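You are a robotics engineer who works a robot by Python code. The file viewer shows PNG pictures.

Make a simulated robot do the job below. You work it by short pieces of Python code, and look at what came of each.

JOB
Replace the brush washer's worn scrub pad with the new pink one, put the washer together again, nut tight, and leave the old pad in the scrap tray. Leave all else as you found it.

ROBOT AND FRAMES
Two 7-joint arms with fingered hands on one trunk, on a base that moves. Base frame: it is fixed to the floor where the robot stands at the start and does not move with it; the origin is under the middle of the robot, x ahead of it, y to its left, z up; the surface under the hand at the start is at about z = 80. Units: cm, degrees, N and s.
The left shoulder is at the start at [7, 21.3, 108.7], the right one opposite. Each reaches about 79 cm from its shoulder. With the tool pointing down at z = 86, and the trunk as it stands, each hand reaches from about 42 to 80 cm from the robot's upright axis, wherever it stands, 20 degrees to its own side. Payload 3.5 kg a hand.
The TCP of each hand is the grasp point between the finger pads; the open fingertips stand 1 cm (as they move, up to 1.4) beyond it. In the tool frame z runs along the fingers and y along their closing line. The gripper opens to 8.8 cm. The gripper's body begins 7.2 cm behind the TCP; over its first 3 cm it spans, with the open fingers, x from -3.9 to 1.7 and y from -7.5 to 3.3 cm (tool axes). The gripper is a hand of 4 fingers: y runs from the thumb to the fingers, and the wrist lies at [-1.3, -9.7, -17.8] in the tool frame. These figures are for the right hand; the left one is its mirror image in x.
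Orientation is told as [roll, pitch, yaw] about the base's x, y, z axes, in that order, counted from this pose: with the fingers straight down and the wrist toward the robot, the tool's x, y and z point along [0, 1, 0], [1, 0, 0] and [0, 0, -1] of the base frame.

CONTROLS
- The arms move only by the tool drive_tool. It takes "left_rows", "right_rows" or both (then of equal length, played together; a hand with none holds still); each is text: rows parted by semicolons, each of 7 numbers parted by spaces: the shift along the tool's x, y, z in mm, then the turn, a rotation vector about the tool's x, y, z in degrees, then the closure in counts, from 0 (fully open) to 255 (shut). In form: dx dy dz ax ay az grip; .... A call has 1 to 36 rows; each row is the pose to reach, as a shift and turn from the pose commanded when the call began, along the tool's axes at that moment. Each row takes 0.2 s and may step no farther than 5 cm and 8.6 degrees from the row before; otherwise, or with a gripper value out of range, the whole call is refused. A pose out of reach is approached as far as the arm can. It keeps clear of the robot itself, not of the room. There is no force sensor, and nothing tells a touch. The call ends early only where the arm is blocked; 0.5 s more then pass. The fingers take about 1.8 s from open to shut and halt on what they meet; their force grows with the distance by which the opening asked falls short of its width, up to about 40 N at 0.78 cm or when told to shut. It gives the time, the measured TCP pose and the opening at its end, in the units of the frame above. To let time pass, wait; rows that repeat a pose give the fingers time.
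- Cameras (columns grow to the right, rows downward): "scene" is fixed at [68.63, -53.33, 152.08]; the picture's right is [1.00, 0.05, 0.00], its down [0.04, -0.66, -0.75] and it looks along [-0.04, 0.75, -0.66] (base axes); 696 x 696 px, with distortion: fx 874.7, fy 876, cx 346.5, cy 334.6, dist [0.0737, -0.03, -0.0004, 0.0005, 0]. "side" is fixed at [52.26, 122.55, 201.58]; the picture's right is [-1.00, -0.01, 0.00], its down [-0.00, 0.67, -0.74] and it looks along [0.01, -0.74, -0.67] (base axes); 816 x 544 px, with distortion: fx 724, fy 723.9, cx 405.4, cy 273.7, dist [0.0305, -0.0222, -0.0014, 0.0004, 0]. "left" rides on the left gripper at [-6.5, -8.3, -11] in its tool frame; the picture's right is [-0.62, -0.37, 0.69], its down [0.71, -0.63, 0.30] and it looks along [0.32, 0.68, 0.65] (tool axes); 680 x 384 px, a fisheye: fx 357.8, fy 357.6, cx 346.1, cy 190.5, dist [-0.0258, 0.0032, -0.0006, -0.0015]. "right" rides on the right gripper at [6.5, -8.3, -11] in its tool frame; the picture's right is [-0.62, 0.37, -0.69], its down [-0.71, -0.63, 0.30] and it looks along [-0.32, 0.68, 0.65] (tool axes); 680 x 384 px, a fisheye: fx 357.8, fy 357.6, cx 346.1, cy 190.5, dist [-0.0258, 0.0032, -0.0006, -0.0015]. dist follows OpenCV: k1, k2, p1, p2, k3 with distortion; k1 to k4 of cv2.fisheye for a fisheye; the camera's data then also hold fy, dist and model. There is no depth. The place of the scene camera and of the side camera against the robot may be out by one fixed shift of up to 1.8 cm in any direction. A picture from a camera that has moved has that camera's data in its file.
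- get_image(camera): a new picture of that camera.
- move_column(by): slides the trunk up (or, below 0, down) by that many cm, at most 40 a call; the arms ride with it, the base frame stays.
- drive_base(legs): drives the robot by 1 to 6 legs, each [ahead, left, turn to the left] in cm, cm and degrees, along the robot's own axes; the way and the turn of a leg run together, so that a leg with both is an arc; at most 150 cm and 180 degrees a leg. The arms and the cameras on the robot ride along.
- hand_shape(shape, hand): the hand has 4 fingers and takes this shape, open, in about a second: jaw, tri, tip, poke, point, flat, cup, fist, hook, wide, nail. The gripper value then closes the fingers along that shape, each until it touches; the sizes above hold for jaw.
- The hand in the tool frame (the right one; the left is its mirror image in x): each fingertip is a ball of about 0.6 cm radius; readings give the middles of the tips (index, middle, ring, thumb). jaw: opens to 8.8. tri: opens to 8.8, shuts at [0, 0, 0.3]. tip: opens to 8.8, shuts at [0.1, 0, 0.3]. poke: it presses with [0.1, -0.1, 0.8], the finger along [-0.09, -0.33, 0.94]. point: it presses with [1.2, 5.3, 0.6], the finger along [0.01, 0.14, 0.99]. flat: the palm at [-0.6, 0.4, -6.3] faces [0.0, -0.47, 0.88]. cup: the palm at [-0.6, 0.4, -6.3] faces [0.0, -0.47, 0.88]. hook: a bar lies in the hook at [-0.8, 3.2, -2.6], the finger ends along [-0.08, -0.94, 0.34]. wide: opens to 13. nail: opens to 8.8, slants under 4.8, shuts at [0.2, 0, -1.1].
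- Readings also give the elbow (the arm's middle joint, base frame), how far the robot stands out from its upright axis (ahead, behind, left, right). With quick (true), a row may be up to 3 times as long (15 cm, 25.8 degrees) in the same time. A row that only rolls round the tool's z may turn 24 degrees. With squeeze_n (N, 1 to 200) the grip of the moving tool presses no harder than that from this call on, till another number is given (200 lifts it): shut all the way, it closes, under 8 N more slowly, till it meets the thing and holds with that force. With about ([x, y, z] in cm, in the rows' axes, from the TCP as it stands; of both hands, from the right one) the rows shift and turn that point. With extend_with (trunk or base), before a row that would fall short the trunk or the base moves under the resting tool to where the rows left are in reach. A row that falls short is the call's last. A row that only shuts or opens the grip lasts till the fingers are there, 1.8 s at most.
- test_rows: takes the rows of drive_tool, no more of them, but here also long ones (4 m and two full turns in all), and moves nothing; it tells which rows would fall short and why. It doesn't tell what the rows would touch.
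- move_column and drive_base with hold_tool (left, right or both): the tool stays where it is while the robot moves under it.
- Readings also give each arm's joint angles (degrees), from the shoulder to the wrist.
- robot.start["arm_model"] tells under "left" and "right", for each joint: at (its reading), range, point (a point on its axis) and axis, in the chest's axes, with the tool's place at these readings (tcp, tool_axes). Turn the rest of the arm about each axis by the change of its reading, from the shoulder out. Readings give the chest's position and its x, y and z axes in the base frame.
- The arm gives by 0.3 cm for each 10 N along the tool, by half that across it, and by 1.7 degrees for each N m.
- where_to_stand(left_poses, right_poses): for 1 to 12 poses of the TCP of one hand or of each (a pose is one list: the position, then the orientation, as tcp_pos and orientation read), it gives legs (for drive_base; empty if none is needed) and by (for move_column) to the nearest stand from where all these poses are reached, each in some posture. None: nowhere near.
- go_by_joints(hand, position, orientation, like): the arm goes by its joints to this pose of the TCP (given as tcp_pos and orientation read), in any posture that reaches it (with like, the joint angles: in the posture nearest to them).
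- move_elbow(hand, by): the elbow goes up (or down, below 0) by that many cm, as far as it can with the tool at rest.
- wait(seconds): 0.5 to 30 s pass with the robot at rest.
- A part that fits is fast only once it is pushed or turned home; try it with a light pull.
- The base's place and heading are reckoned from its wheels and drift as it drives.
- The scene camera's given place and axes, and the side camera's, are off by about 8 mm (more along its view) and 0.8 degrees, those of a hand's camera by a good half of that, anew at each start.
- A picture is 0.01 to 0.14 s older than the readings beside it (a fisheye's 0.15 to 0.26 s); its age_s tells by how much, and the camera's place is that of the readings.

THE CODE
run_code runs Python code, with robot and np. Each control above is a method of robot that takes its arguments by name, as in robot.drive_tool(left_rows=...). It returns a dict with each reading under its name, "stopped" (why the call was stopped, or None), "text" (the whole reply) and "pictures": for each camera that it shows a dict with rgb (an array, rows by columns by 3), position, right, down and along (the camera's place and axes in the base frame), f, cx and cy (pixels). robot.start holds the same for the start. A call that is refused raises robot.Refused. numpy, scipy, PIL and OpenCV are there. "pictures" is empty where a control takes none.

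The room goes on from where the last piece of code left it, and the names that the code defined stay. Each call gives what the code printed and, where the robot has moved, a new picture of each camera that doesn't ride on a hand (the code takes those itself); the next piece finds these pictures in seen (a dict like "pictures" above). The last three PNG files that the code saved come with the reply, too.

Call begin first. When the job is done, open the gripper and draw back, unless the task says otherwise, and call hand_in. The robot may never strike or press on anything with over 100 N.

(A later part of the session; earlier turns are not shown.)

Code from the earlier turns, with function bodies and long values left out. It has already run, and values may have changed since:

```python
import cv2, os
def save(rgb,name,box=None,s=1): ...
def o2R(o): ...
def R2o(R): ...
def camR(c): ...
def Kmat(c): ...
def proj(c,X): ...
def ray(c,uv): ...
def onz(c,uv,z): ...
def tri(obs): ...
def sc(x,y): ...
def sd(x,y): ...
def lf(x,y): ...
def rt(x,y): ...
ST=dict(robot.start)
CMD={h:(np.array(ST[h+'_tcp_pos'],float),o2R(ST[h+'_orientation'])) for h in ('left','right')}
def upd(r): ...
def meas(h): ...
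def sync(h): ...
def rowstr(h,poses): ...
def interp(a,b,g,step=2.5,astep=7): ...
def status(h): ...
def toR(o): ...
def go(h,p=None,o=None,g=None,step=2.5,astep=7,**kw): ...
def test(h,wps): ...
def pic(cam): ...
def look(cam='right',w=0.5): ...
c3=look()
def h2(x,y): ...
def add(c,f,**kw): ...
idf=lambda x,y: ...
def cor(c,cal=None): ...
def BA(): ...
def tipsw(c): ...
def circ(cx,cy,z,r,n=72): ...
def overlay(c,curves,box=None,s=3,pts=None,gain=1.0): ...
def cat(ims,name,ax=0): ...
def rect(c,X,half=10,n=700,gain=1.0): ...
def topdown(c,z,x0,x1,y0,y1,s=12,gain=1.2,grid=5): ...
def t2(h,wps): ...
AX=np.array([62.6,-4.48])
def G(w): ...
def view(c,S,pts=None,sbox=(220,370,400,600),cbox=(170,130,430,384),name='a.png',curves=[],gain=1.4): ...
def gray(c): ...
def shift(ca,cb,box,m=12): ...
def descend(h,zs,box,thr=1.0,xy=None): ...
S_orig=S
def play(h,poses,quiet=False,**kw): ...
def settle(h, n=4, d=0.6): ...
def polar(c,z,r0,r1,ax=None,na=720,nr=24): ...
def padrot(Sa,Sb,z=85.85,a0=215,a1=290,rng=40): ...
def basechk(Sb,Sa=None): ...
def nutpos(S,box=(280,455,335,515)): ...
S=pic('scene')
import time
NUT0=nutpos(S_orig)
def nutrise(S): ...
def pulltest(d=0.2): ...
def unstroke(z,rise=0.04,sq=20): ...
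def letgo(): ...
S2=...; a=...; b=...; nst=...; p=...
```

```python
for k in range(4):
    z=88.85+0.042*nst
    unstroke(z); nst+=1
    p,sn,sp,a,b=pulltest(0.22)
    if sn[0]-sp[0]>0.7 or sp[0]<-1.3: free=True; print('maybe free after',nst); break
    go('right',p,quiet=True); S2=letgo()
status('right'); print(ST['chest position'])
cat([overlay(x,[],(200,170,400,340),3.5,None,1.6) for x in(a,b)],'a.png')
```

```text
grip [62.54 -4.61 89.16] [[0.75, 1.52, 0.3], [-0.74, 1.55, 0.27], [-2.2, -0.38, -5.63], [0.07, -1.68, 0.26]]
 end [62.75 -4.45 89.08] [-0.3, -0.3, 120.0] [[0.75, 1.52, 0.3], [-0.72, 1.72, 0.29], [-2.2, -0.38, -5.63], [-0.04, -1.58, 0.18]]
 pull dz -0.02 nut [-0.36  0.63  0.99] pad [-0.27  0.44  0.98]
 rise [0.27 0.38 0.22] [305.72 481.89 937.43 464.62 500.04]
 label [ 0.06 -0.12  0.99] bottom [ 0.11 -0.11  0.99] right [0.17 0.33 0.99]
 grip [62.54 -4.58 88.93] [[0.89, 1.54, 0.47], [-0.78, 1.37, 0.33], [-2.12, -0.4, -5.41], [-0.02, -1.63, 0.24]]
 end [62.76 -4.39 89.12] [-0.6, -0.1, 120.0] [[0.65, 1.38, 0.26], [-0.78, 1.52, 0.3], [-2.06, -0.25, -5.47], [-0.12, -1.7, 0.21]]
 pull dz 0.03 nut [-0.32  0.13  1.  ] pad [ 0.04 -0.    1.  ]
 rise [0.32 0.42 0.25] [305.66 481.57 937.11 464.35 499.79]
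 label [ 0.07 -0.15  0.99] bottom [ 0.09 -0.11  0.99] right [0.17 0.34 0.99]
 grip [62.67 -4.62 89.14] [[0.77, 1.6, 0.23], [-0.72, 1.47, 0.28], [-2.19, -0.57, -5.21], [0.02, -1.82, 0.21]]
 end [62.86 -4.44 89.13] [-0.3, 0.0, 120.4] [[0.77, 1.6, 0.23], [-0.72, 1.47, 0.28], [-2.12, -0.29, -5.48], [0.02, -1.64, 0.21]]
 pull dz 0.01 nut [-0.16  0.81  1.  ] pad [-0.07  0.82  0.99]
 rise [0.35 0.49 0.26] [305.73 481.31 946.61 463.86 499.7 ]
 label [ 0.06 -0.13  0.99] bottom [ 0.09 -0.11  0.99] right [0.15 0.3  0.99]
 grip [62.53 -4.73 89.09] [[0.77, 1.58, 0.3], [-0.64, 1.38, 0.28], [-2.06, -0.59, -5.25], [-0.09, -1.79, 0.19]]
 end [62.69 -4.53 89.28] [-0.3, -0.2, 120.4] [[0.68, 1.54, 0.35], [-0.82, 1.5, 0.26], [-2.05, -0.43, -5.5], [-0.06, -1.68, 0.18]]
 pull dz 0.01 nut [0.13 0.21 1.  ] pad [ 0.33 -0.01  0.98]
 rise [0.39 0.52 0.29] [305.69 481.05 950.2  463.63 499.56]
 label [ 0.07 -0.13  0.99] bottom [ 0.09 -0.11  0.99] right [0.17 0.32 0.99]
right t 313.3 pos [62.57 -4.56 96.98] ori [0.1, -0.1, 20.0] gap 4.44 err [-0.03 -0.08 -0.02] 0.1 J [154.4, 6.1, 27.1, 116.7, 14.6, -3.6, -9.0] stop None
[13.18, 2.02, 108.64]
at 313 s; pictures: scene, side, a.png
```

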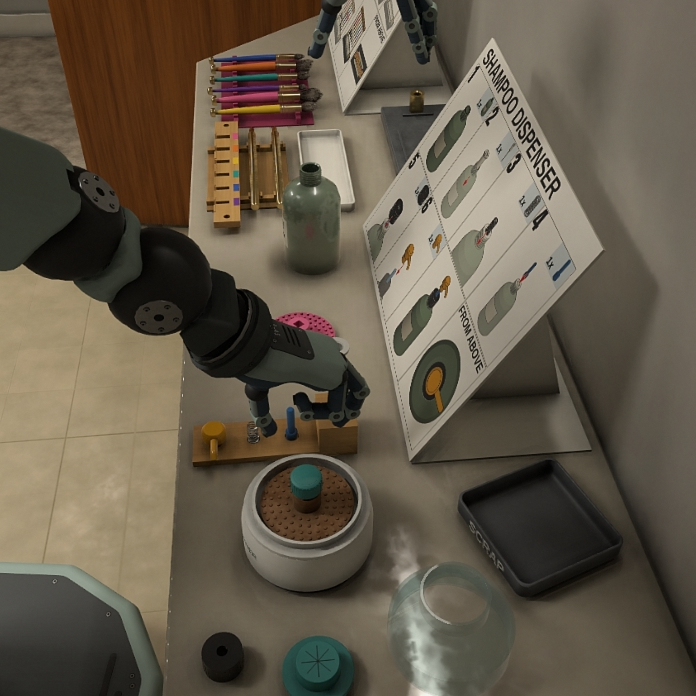

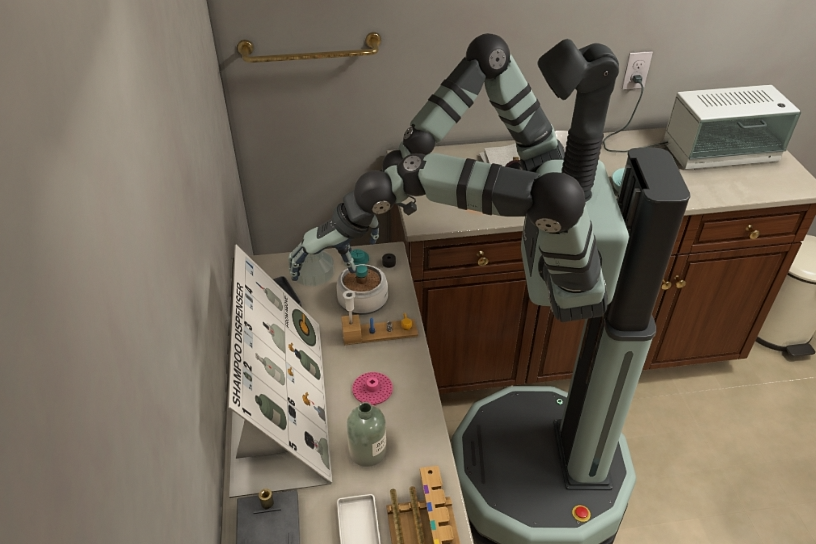

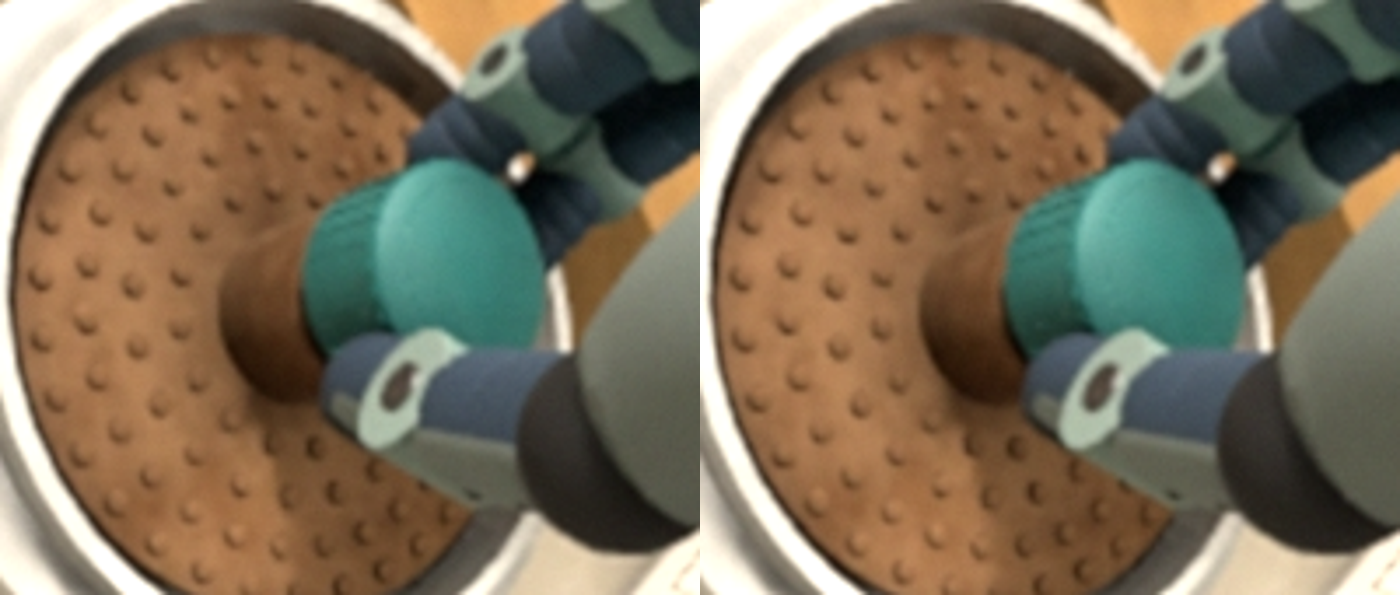

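```python
last=nutrise(S2)[0]
for k in range(4):
    z=88.85+0.042*nst
    unstroke(z); nst+=1
    p,sn,sp,a,b=pulltest(0.25)
    if sn[0]-sp[0]>0.7 or sp[0]<-1.3: free=True; print('maybe free after',nst); break
    go('right',p,quiet=True); S2=letgo()
    if nutrise(S2)[0]-last<0.015: print('no rise',nst); break
    last=nutrise(S2)[0]
status('right'); print(ST['chest position'])
cat([overlay(x,[],(200,170,400,340),3.5,None,1.6) for x in(a,b)],'a.png')
```

```text
grip [62.74 -4.84 89.36] [[0.88, 1.51, 0.41], [-0.76, 1.37, 0.26], [-2.08, -0.57, -5.34], [-0.1, -1.77, 0.18]]
 end [62.69 -4.49 89.37] [-0.5, 0.1, 120.3] [[0.67, 1.5, 0.44], [-0.76, 1.37, 0.26], [-2.14, -0.27, -5.44], [-0.23, -1.71, 0.23]]
 pull dz 0.19 nut [-2.12  2.25  0.83] pad [-2.01  1.27  0.97]
maybe free after 10
right t 326.1 pos [62.61 -4.43 89.55] ori [-0.5, 0.0, 120.3] gap 1.78 err [0.01 0.05 0.03] 0.6 J [123.9, 8.3, 17.6, 78.5, -29.4, -59.7, -90.6] stop None
[13.27, 2.03, 108.63]
at 326 s; pictures: scene, side, a.png
```

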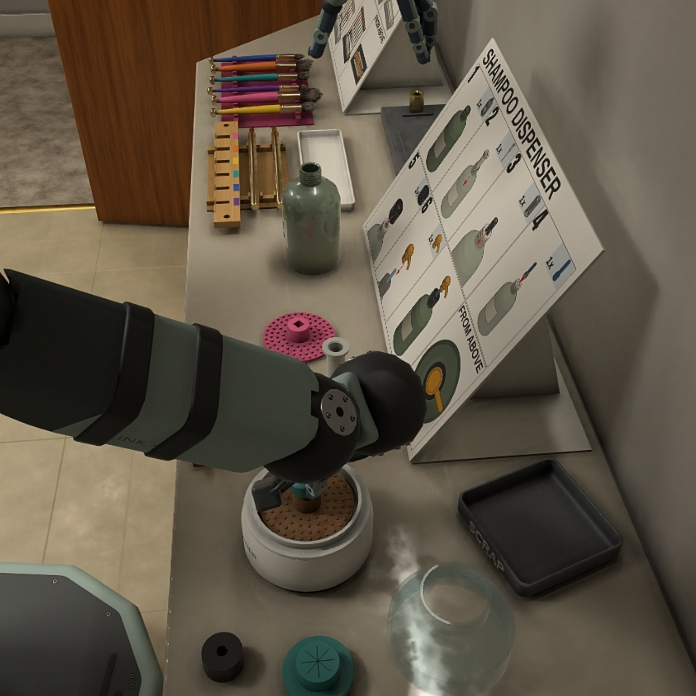

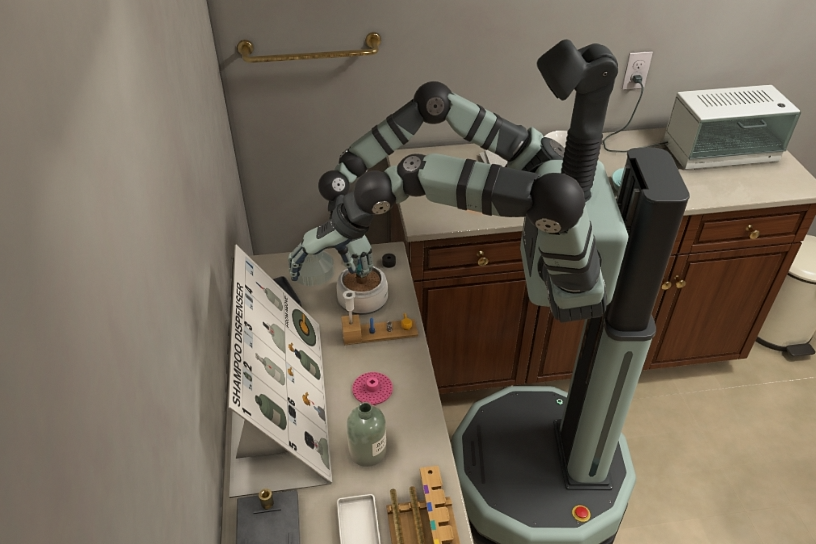

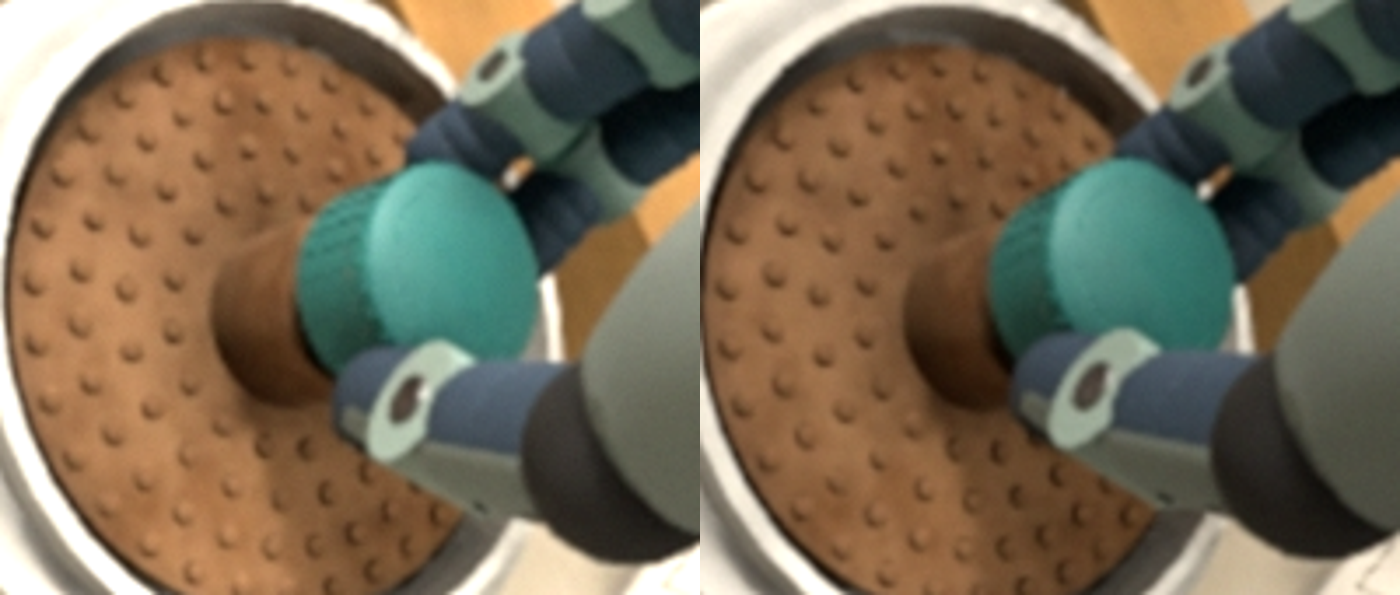

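```python
go('right',(*AX,90.1),step=0.2); a=look(); print(ST['right_fingertips'])
Sx=pic('scene'); basechk(Sx)
if abs(meas('right')[0][2]-90.1)<0.2:
    go('right',(*AX,92.5),step=0.5); b=look(); print(ST['right_fingertips'])
    go('right',(*AX,94),(0,0,20),astep=6); c=look(); S=pic('scene'); print(ST['right_fingertips'])
    cat([overlay(x,[],(180,170,400,340),2.4,None,1.6) for x in(a,b,c)],'a.png')
    overlay(S,[],(240,400,380,560),6,None,1.5).save('b.png')
```

```text
right t 327.6 pos [62.58 -4.8  90.11] ori [-0.2, 0.2, 119.9] gap 1.73 err [-0.02 -0.32  0.01] 0.3 J [124.5, 8.6, 17.6, 78.7, -29.2, -60.1, -90.0] stop None
[[0.58, 1.47, 0.37], [-0.85, 1.3, 0.32], [-2.14, -0.27, -5.44], [-0.09, -1.83, 0.18]]
 label [ 0.05 -0.16  1.  ] bottom [ 0.14 -0.1   0.99] right [0.18 0.36 0.99]
right t 329.5 pos [62.72 -4.51 92.53] ori [-0.2, 0.2, 119.9] gap 1.57 err [ 0.12 -0.03  0.03] 0.3 J [126.7, 9.3, 19.1, 78.2, -29.3, -62.8, -87.9] stop None
[[0.68, 1.23, 0.23], [-0.73, 1.34, 0.31], [-2.14, -0.27, -5.44], [-0.23, -1.87, 0.25]]
right t 333.7 pos [62.64 -4.52 94.06] ori [0.1, -0.1, 19.9] gap 1.68 err [ 0.04 -0.04  0.06] 0.2 J [150.5, 5.0, 26.1, 117.7, 13.8, 1.5, -8.8] stop None
[[0.64, 1.41, 0.4], [-0.75, 1.37, 0.21], [-2.14, -0.27, -5.44], [-0.07, -1.7, 0.21]]
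at 334 s; pictures: scene, side, a.png, b.png
```

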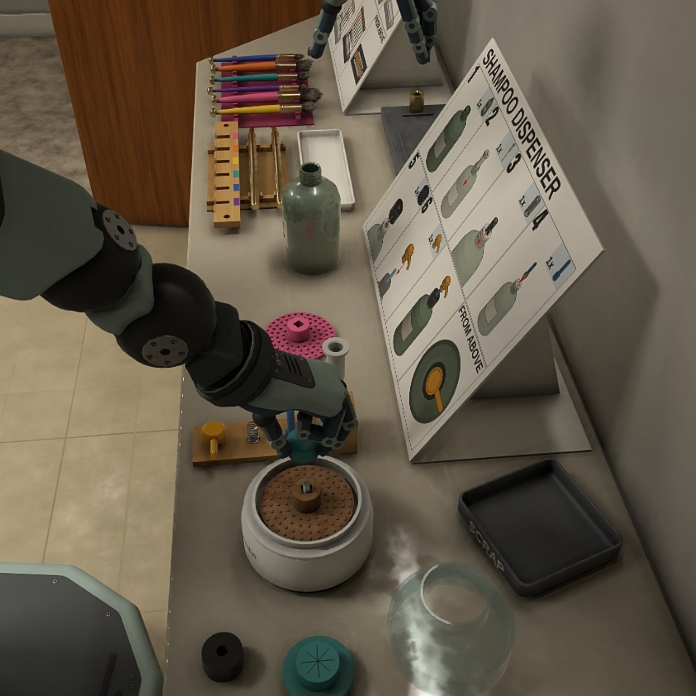

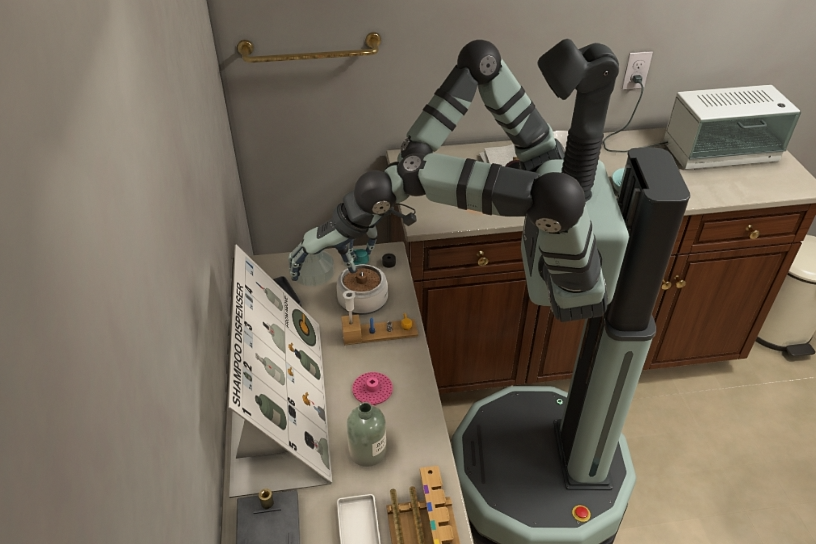

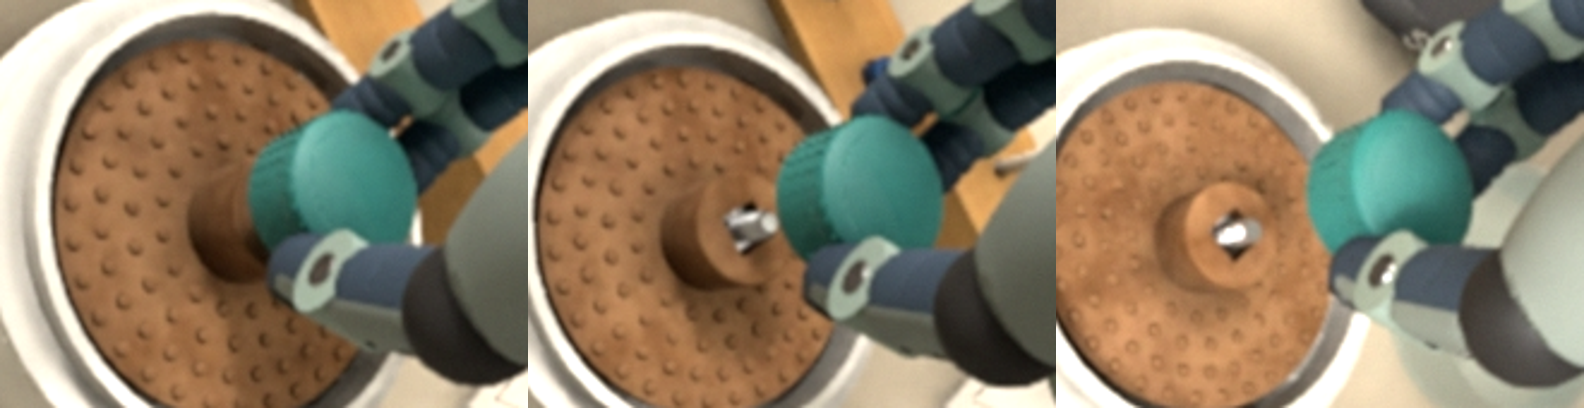

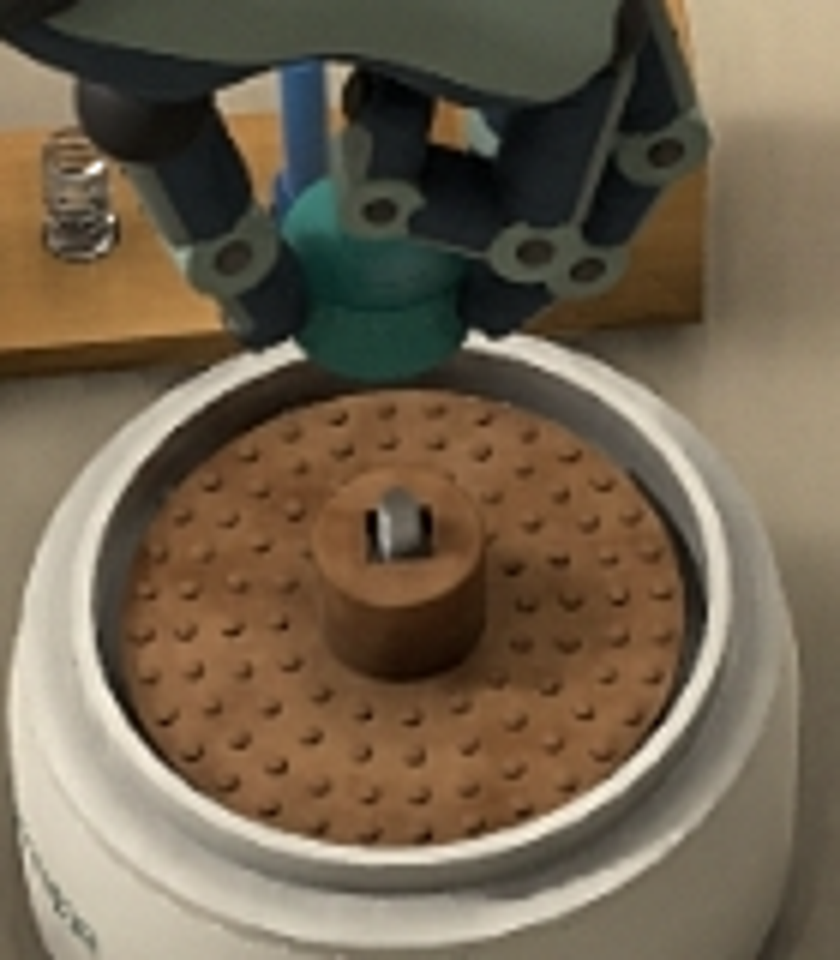

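```python
S_stud=S; c_stud=c; b_stud=b
for xy,y in (((54.5,-11),-30),((54.5,-11),-20),((55,-11.5),-40),((53.5,-10),-20)):
    t2('right',[((*AX,95),(0,0,y)),((*xy,95),(0,0,y)),((*xy,81),(0,0,y))])
cat([topdown(S_stud,87.7,59.6,65.6,-7.5,-1.5,100,1.6,1),topdown(b_stud,87.7,59.6,65.6,-7.5,-1.5,100,1.6,1)],'a.png')
cat([topdown(c_stud,87.7,59.6,65.6,-7.5,-1.5,100,1.6,1),topdown(S_stud,82.8,56.2,62.2,20.6,26.6,100,1.6,1)],'b.png')
```

```text
every row is in reach
every row is in reach
every row is in reach
every row is in reach
at 334 s; pictures: scene, side, a.png, b.png
```

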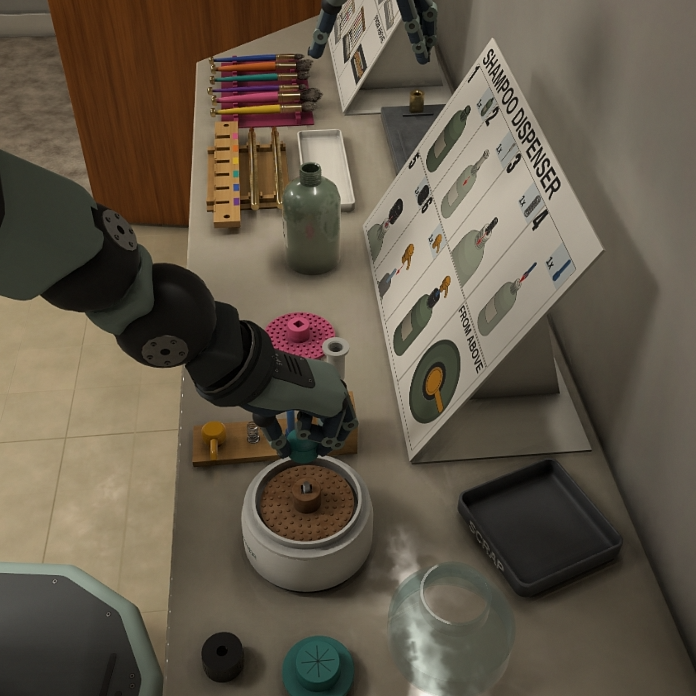

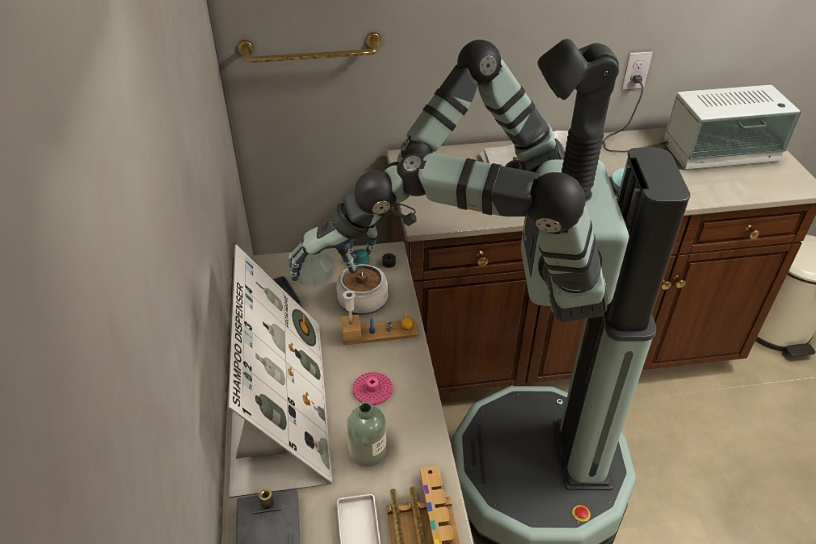

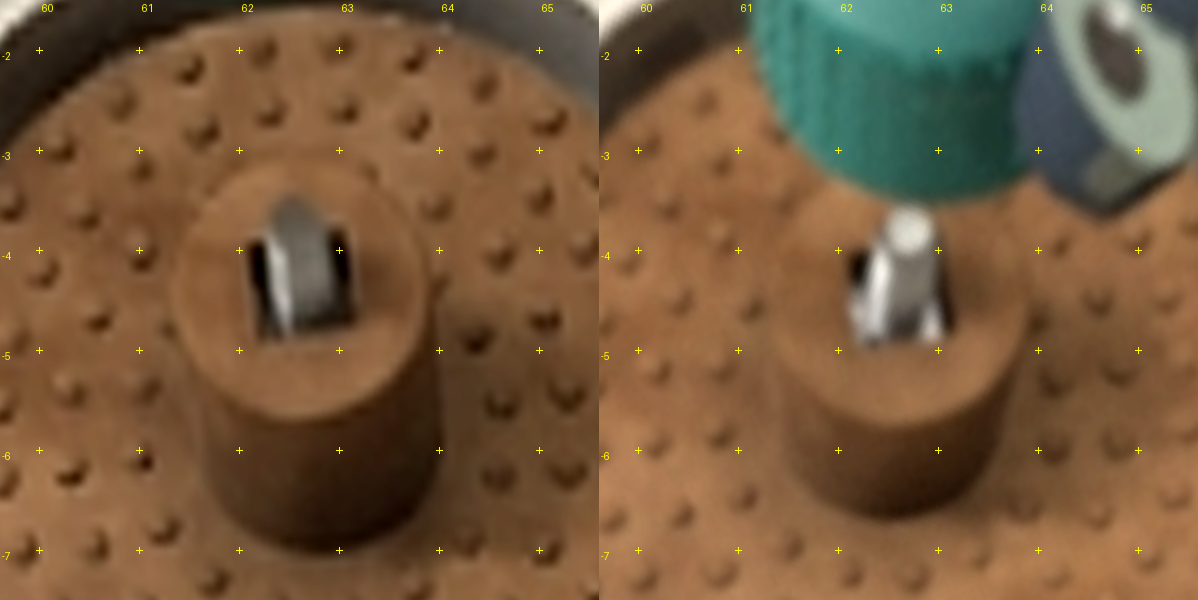

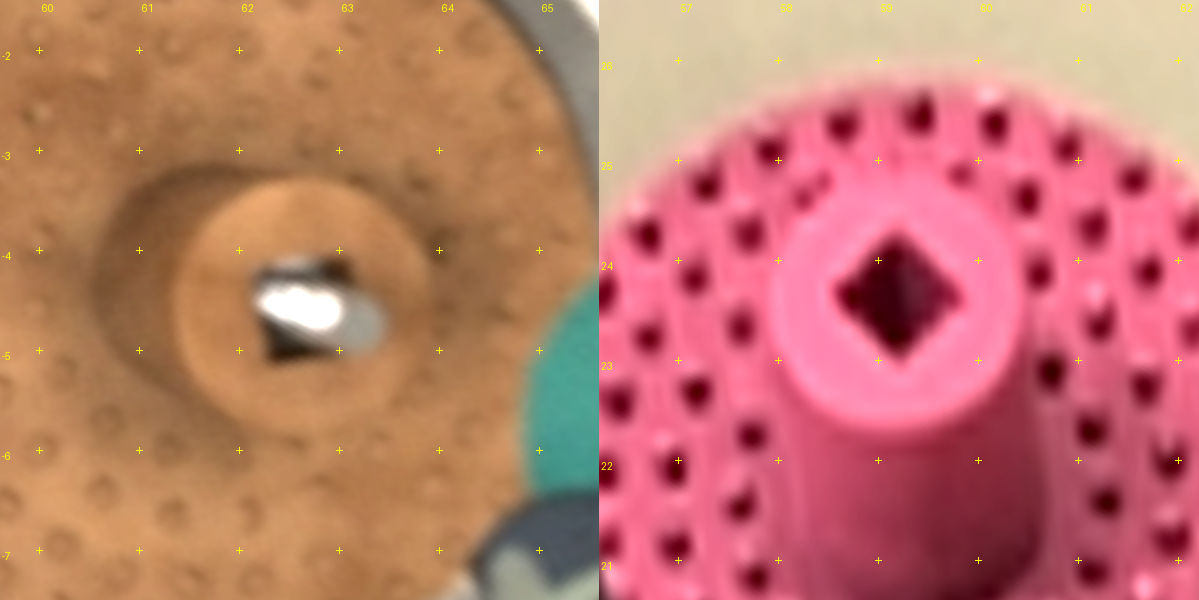

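```python
NUTXY=np.array([54.3,-10.7])
go('right',(*AX,94),(0,0,-25),astep=6,quiet=True)
go('right',(*NUTXY,94),step=1.5,quiet=True)
go('right',(*NUTXY,84),step=1.5)
go('right',(*NUTXY,82.1),step=0.5); c=look(); S=pic('scene'); view(c,S,tipsw(c),sbox=(150,500,330,696),curves=[circ(*NUTXY,80,1.4)])
c=descend('right',[81.8,81.6,81.4,81.2,81.0],(292,222,350,258),thr=2.5)
S=pic('scene'); view(c,S,tipsw(c),sbox=(150,500,330,696),curves=[circ(*NUTXY,80,1.4)],name='b.png')
```

```text
right t 339.9 pos [ 54.29 -10.66  83.89] ori [0.2, -0.1, -25.1] gap 1.66 err [-0.01  0.04 -0.11] 0.2 J [140.8, -12.5, 31.8, 133.7, 42.1, 14.3, 58.5] stop None
right t 341.1 pos [ 54.33 -10.78  82.11] ori [0.2, -0.1, -25.1] gap 1.65 err [ 0.03 -0.08  0.01] 0.2 J [135.1, -11.4, 32.4, 132.6, 46.3, 17.6, 59.4] stop None
z 81.80 err [-0.01 -0.06 -0.08] ori [0.1, -0.1, -25.1] shift [ 0.11 -0.18  0.99] tipz [0.43, 0.31, -5.44, 0.26] gap 1.65
z 81.60 err [ 0.   -0.02 -0.05] ori [0.2, -0.1, -25.0] shift [ 0.12 -0.2   0.98] tipz [0.43, 0.31, -5.44, 0.26] gap 1.65
z 81.40 err [ 0.11 -0.07 -0.05] ori [0.2, -0.1, -25.0] shift [ 0.21 -0.36  0.97] tipz [0.43, 0.31, -5.44, 0.26] gap 1.65
z 81.20 err [-0.08 -0.13 -0.06] ori [0.2, -0.2, -25.0] shift [ 0.76 -0.57  0.96] tipz [0.43, 0.31, -5.44, 0.26] gap 1.65
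z 81.00 err [-0.08 -0.12  0.09] ori [0.2, -0.3, -25.0] shift [ 0.63 -1.09  0.96] tipz [0.31, 0.27, -5.44, 0.26] gap 1.67
at 347 s; pictures: scene, side, a.png, b.png
```

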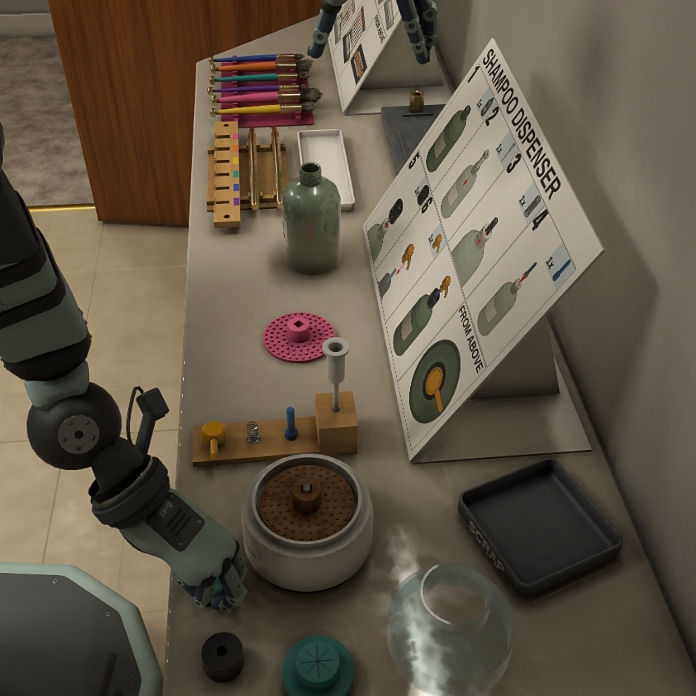

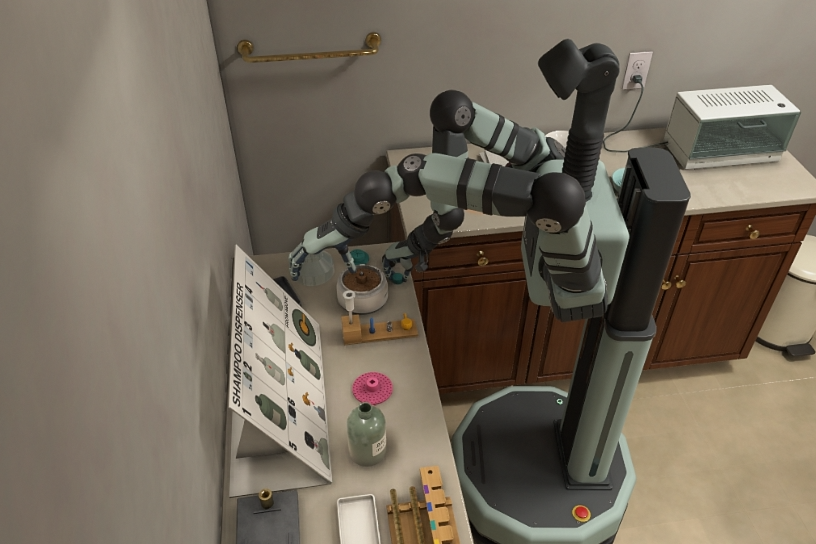

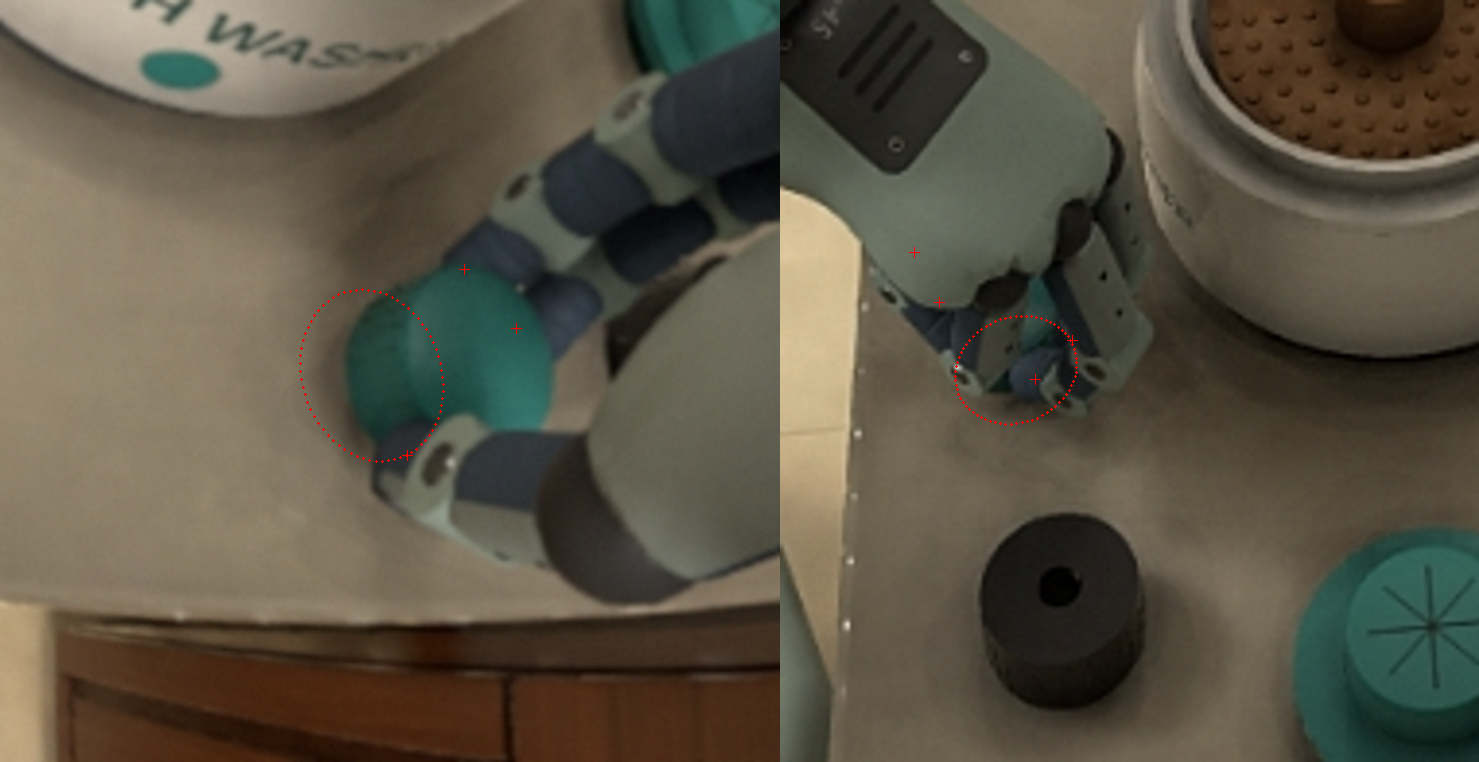

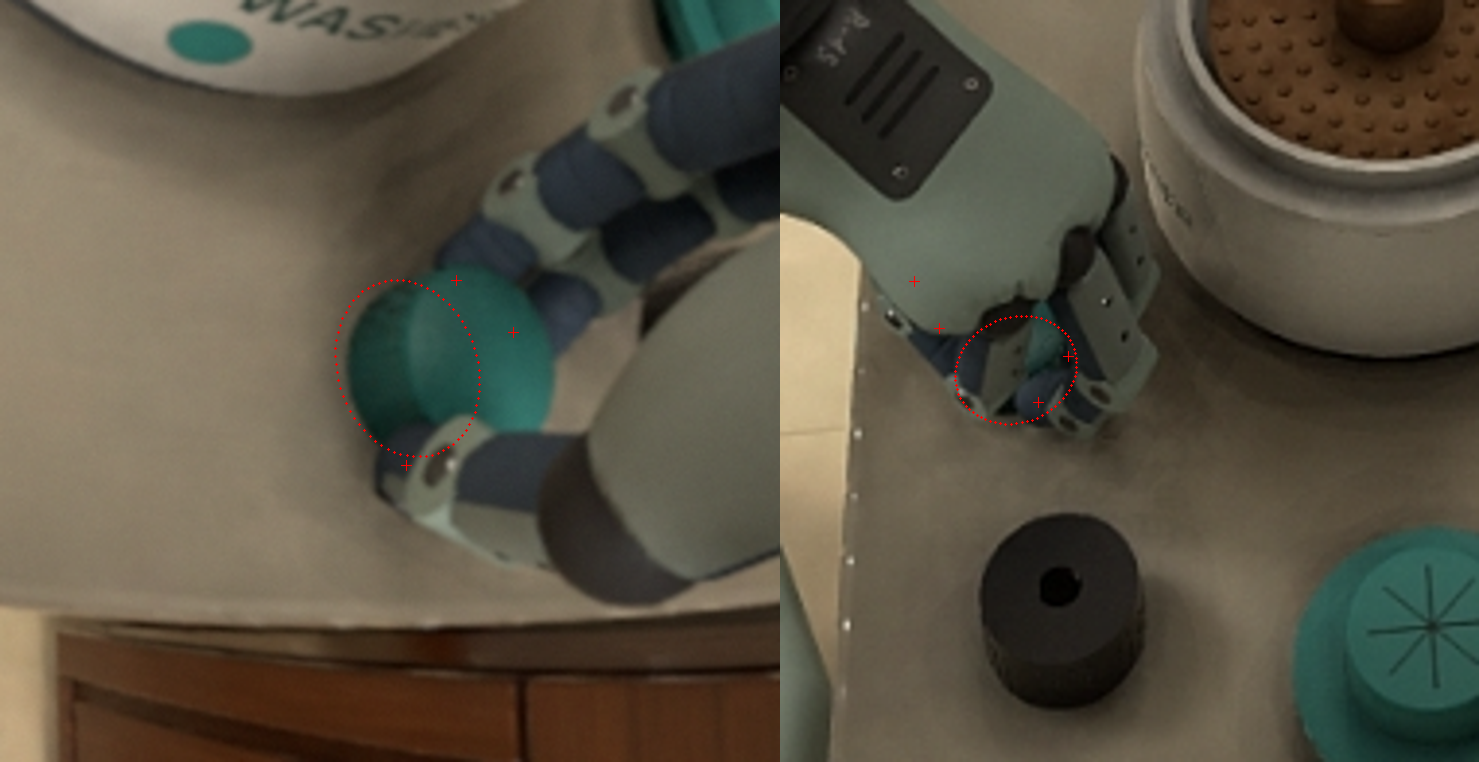

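```python
go('right',(*NUTXY,81.1),quiet=True)
go('right',g=G(3.9)); upd(robot.wait(seconds=0.5))
go('right',(*NUTXY,84),step=0.8); cn=look()
go('right',(*NUTXY,94),step=2,quiet=True)
go('right',(*AX,94),(0,0,10),g=G(4.4)); c=look(); S=pic('scene')
view(cn,S,None,sbox=(150,470,330,696),curves=[circ(*NUTXY,81.7,1.4)])
# tray corners
overlay(S,[],(440,440,640,620),4,None,1.8).save('b.png')
overlay(c3,[],(150,30,300,160),5,None,1.8).save('c.png')
```

```text
right t 348.9 pos [ 54.35 -10.81  80.93] ori [0.2, -0.1, -25.0] gap 3.97 err [ 0.05 -0.11 -0.17] 0.2 J [132.7, -11.4, 32.1, 131.8, 47.4, 19.0, 59.8] stop None
right t 350.7 pos [ 54.37 -10.66  83.97] ori [0.3, -0.1, -25.1] gap 3.96 err [ 0.07  0.04 -0.03] 0.3 J [138.6, -9.0, 34.5, 133.8, 47.0, 14.9, 57.8] stop None
right t 354.3 pos [62.43 -4.66 94.06] ori [0.1, -0.3, 10.0] gap 4.27 err [-0.17 -0.18  0.06] 0.3 J [147.7, 7.1, 35.2, 118.0, 29.1, 3.1, 0.9] stop None
at 355 s; pictures: scene, side, a.png, b.png, c.png
```

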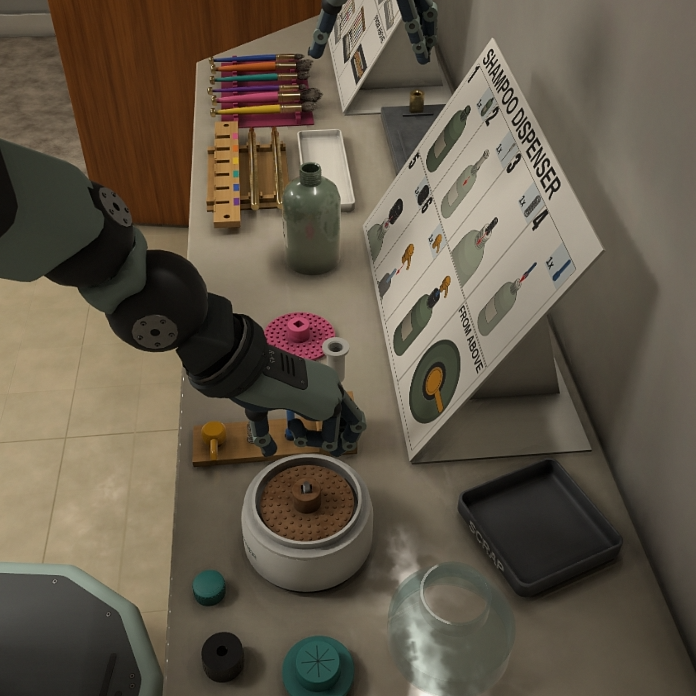

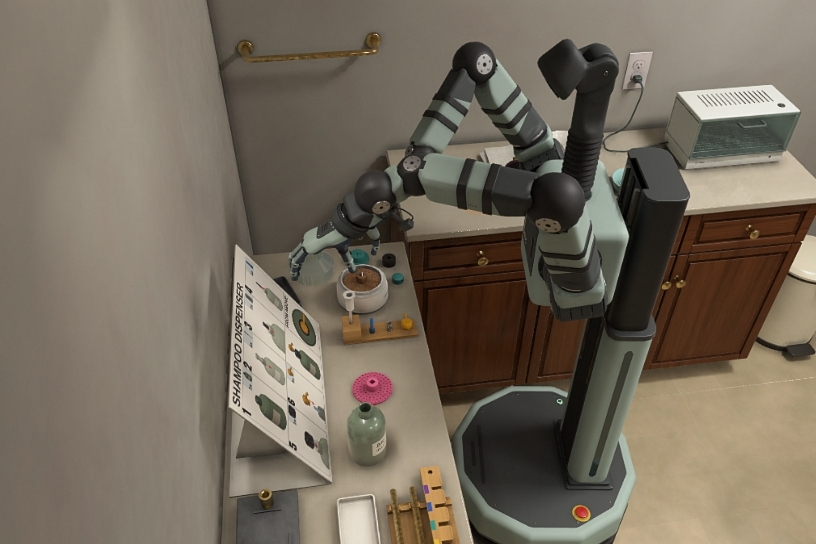

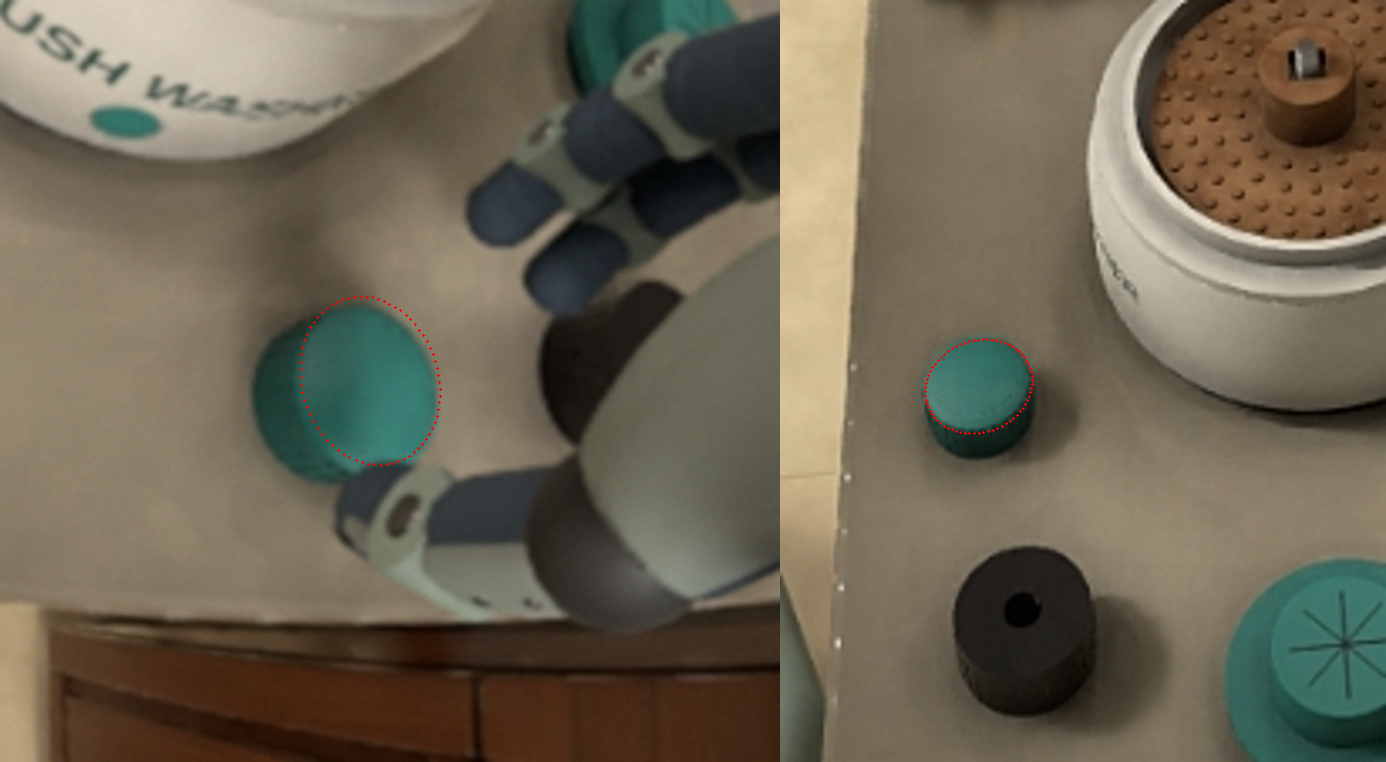

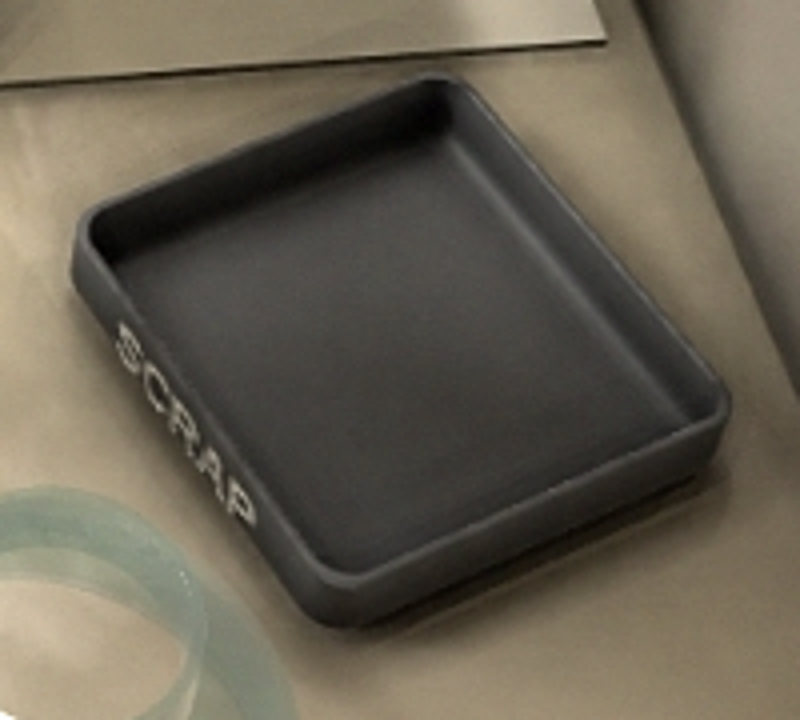

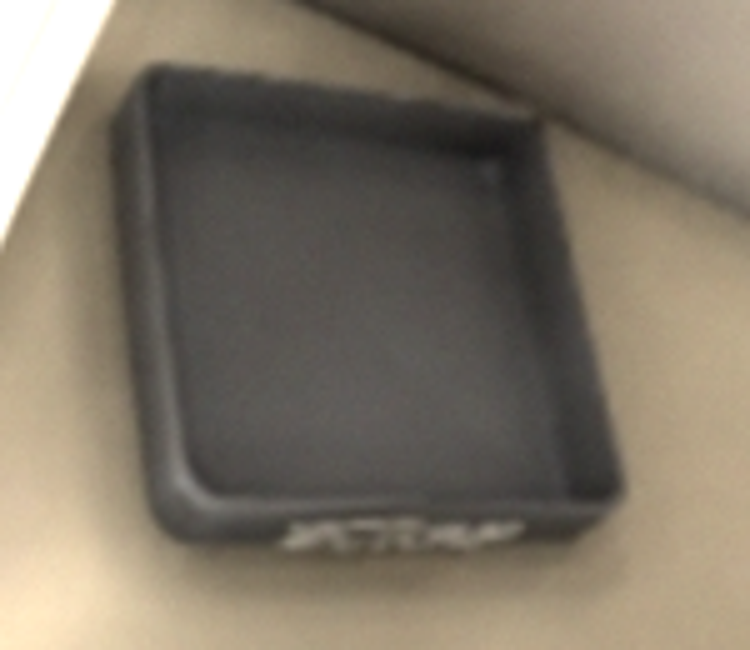

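```python
cs_=[(80,222),(440,74),(730,407),(337,587)];cr_=[(185,495),(150,68),(543,120),(622,497)]
TC=[tri([(cor(S),(440+a[0]/4-.5,440+a[1]/4-.5)),(cor(c3),(150+b[0]/5-.5,30+b[1]/5-.5))]) for a,b in zip(cs_,cr_)]
print(TC); TRAY=np.mean([t[0] for t in TC],0); print(TRAY)
for y in (15,25): t2('right',[((*AX,94),(0,0,y)),((*TRAY[:2],93),(0,0,y)),((*TRAY[:2],82.3),(0,0,y))])
go('right',(*AX,90),g=G(4.1),quiet=True)
go('right',(*AX,87.25),step=0.7); c=look(); S=pic('scene'); view(c,S,tipsw(c),name='a.png',sbox=(220,400,400,600))
go('right',g=255,squeeze_n=12); upd(robot.wait(seconds=0.7)); print(ST['right_fingertips'],ST['right_finger_gap'])
old_grip=pic('right')
go('right',(*AX,88.0),step=0.2); c=look(); S=pic('scene'); view(c,S,tipsw(c),name='b.png',sbox=(220,400,400,600)); basechk(S);print(ST['right_fingertips'],ST['right_finger_gap'])
```

```text
[(array([77.13, -0.1 , 82.4 ]), array([0.04, 0.04])), (array([86.35,  4.82, 82.82]), array([0.1, 0.1])), (array([91.75, -4.64, 82.76]), array([0.11, 0.11])), (array([82.37, -9.74, 82.48]), array([0.13, 0.13]))]
[84.4  -2.41 82.61]
every row is in reach
every row is in reach
right t 356.9 pos [62.6  -4.56 87.37] ori [0.0, -0.2, 10.0] gap 4.16 err [ 0.   -0.08  0.12] 0.2 J [137.2, 4.7, 33.0, 117.7, 28.1, 14.0, 1.4] stop None
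right t 358.9 pos [62.68 -4.51 87.26] ori [0.1, -0.3, 10.0] gap 1.89 err [ 0.08 -0.03  0.01] 0.3 J [137.2, 4.7, 33.1, 117.6, 28.1, 13.9, 1.4] stop None
[[0.92, 1.4, 0.39], [-0.69, 1.43, 0.35], [-2.05, -0.47, -5.19], [-0.01, -1.64, 0.19]] 1.76
right t 360.8 pos [62.65 -4.65 87.86] ori [0.1, -0.3, 10.0] gap 1.72 err [ 0.05 -0.17 -0.14] 0.3 J [138.3, 5.1, 33.2, 117.9, 28.2, 13.1, 1.3] stop None
 label [ 0.09 -0.27  0.99] bottom [ 0.15 -0.11  0.99] right [0.11 0.21 0.99]
[[0.88, 1.47, 0.44], [-0.67, 1.44, 0.4], [-2.13, -0.42, -5.45], [-0.01, -1.64, 0.19]] 1.72
at 361 s; pictures: scene, side, a.png, b.png
```

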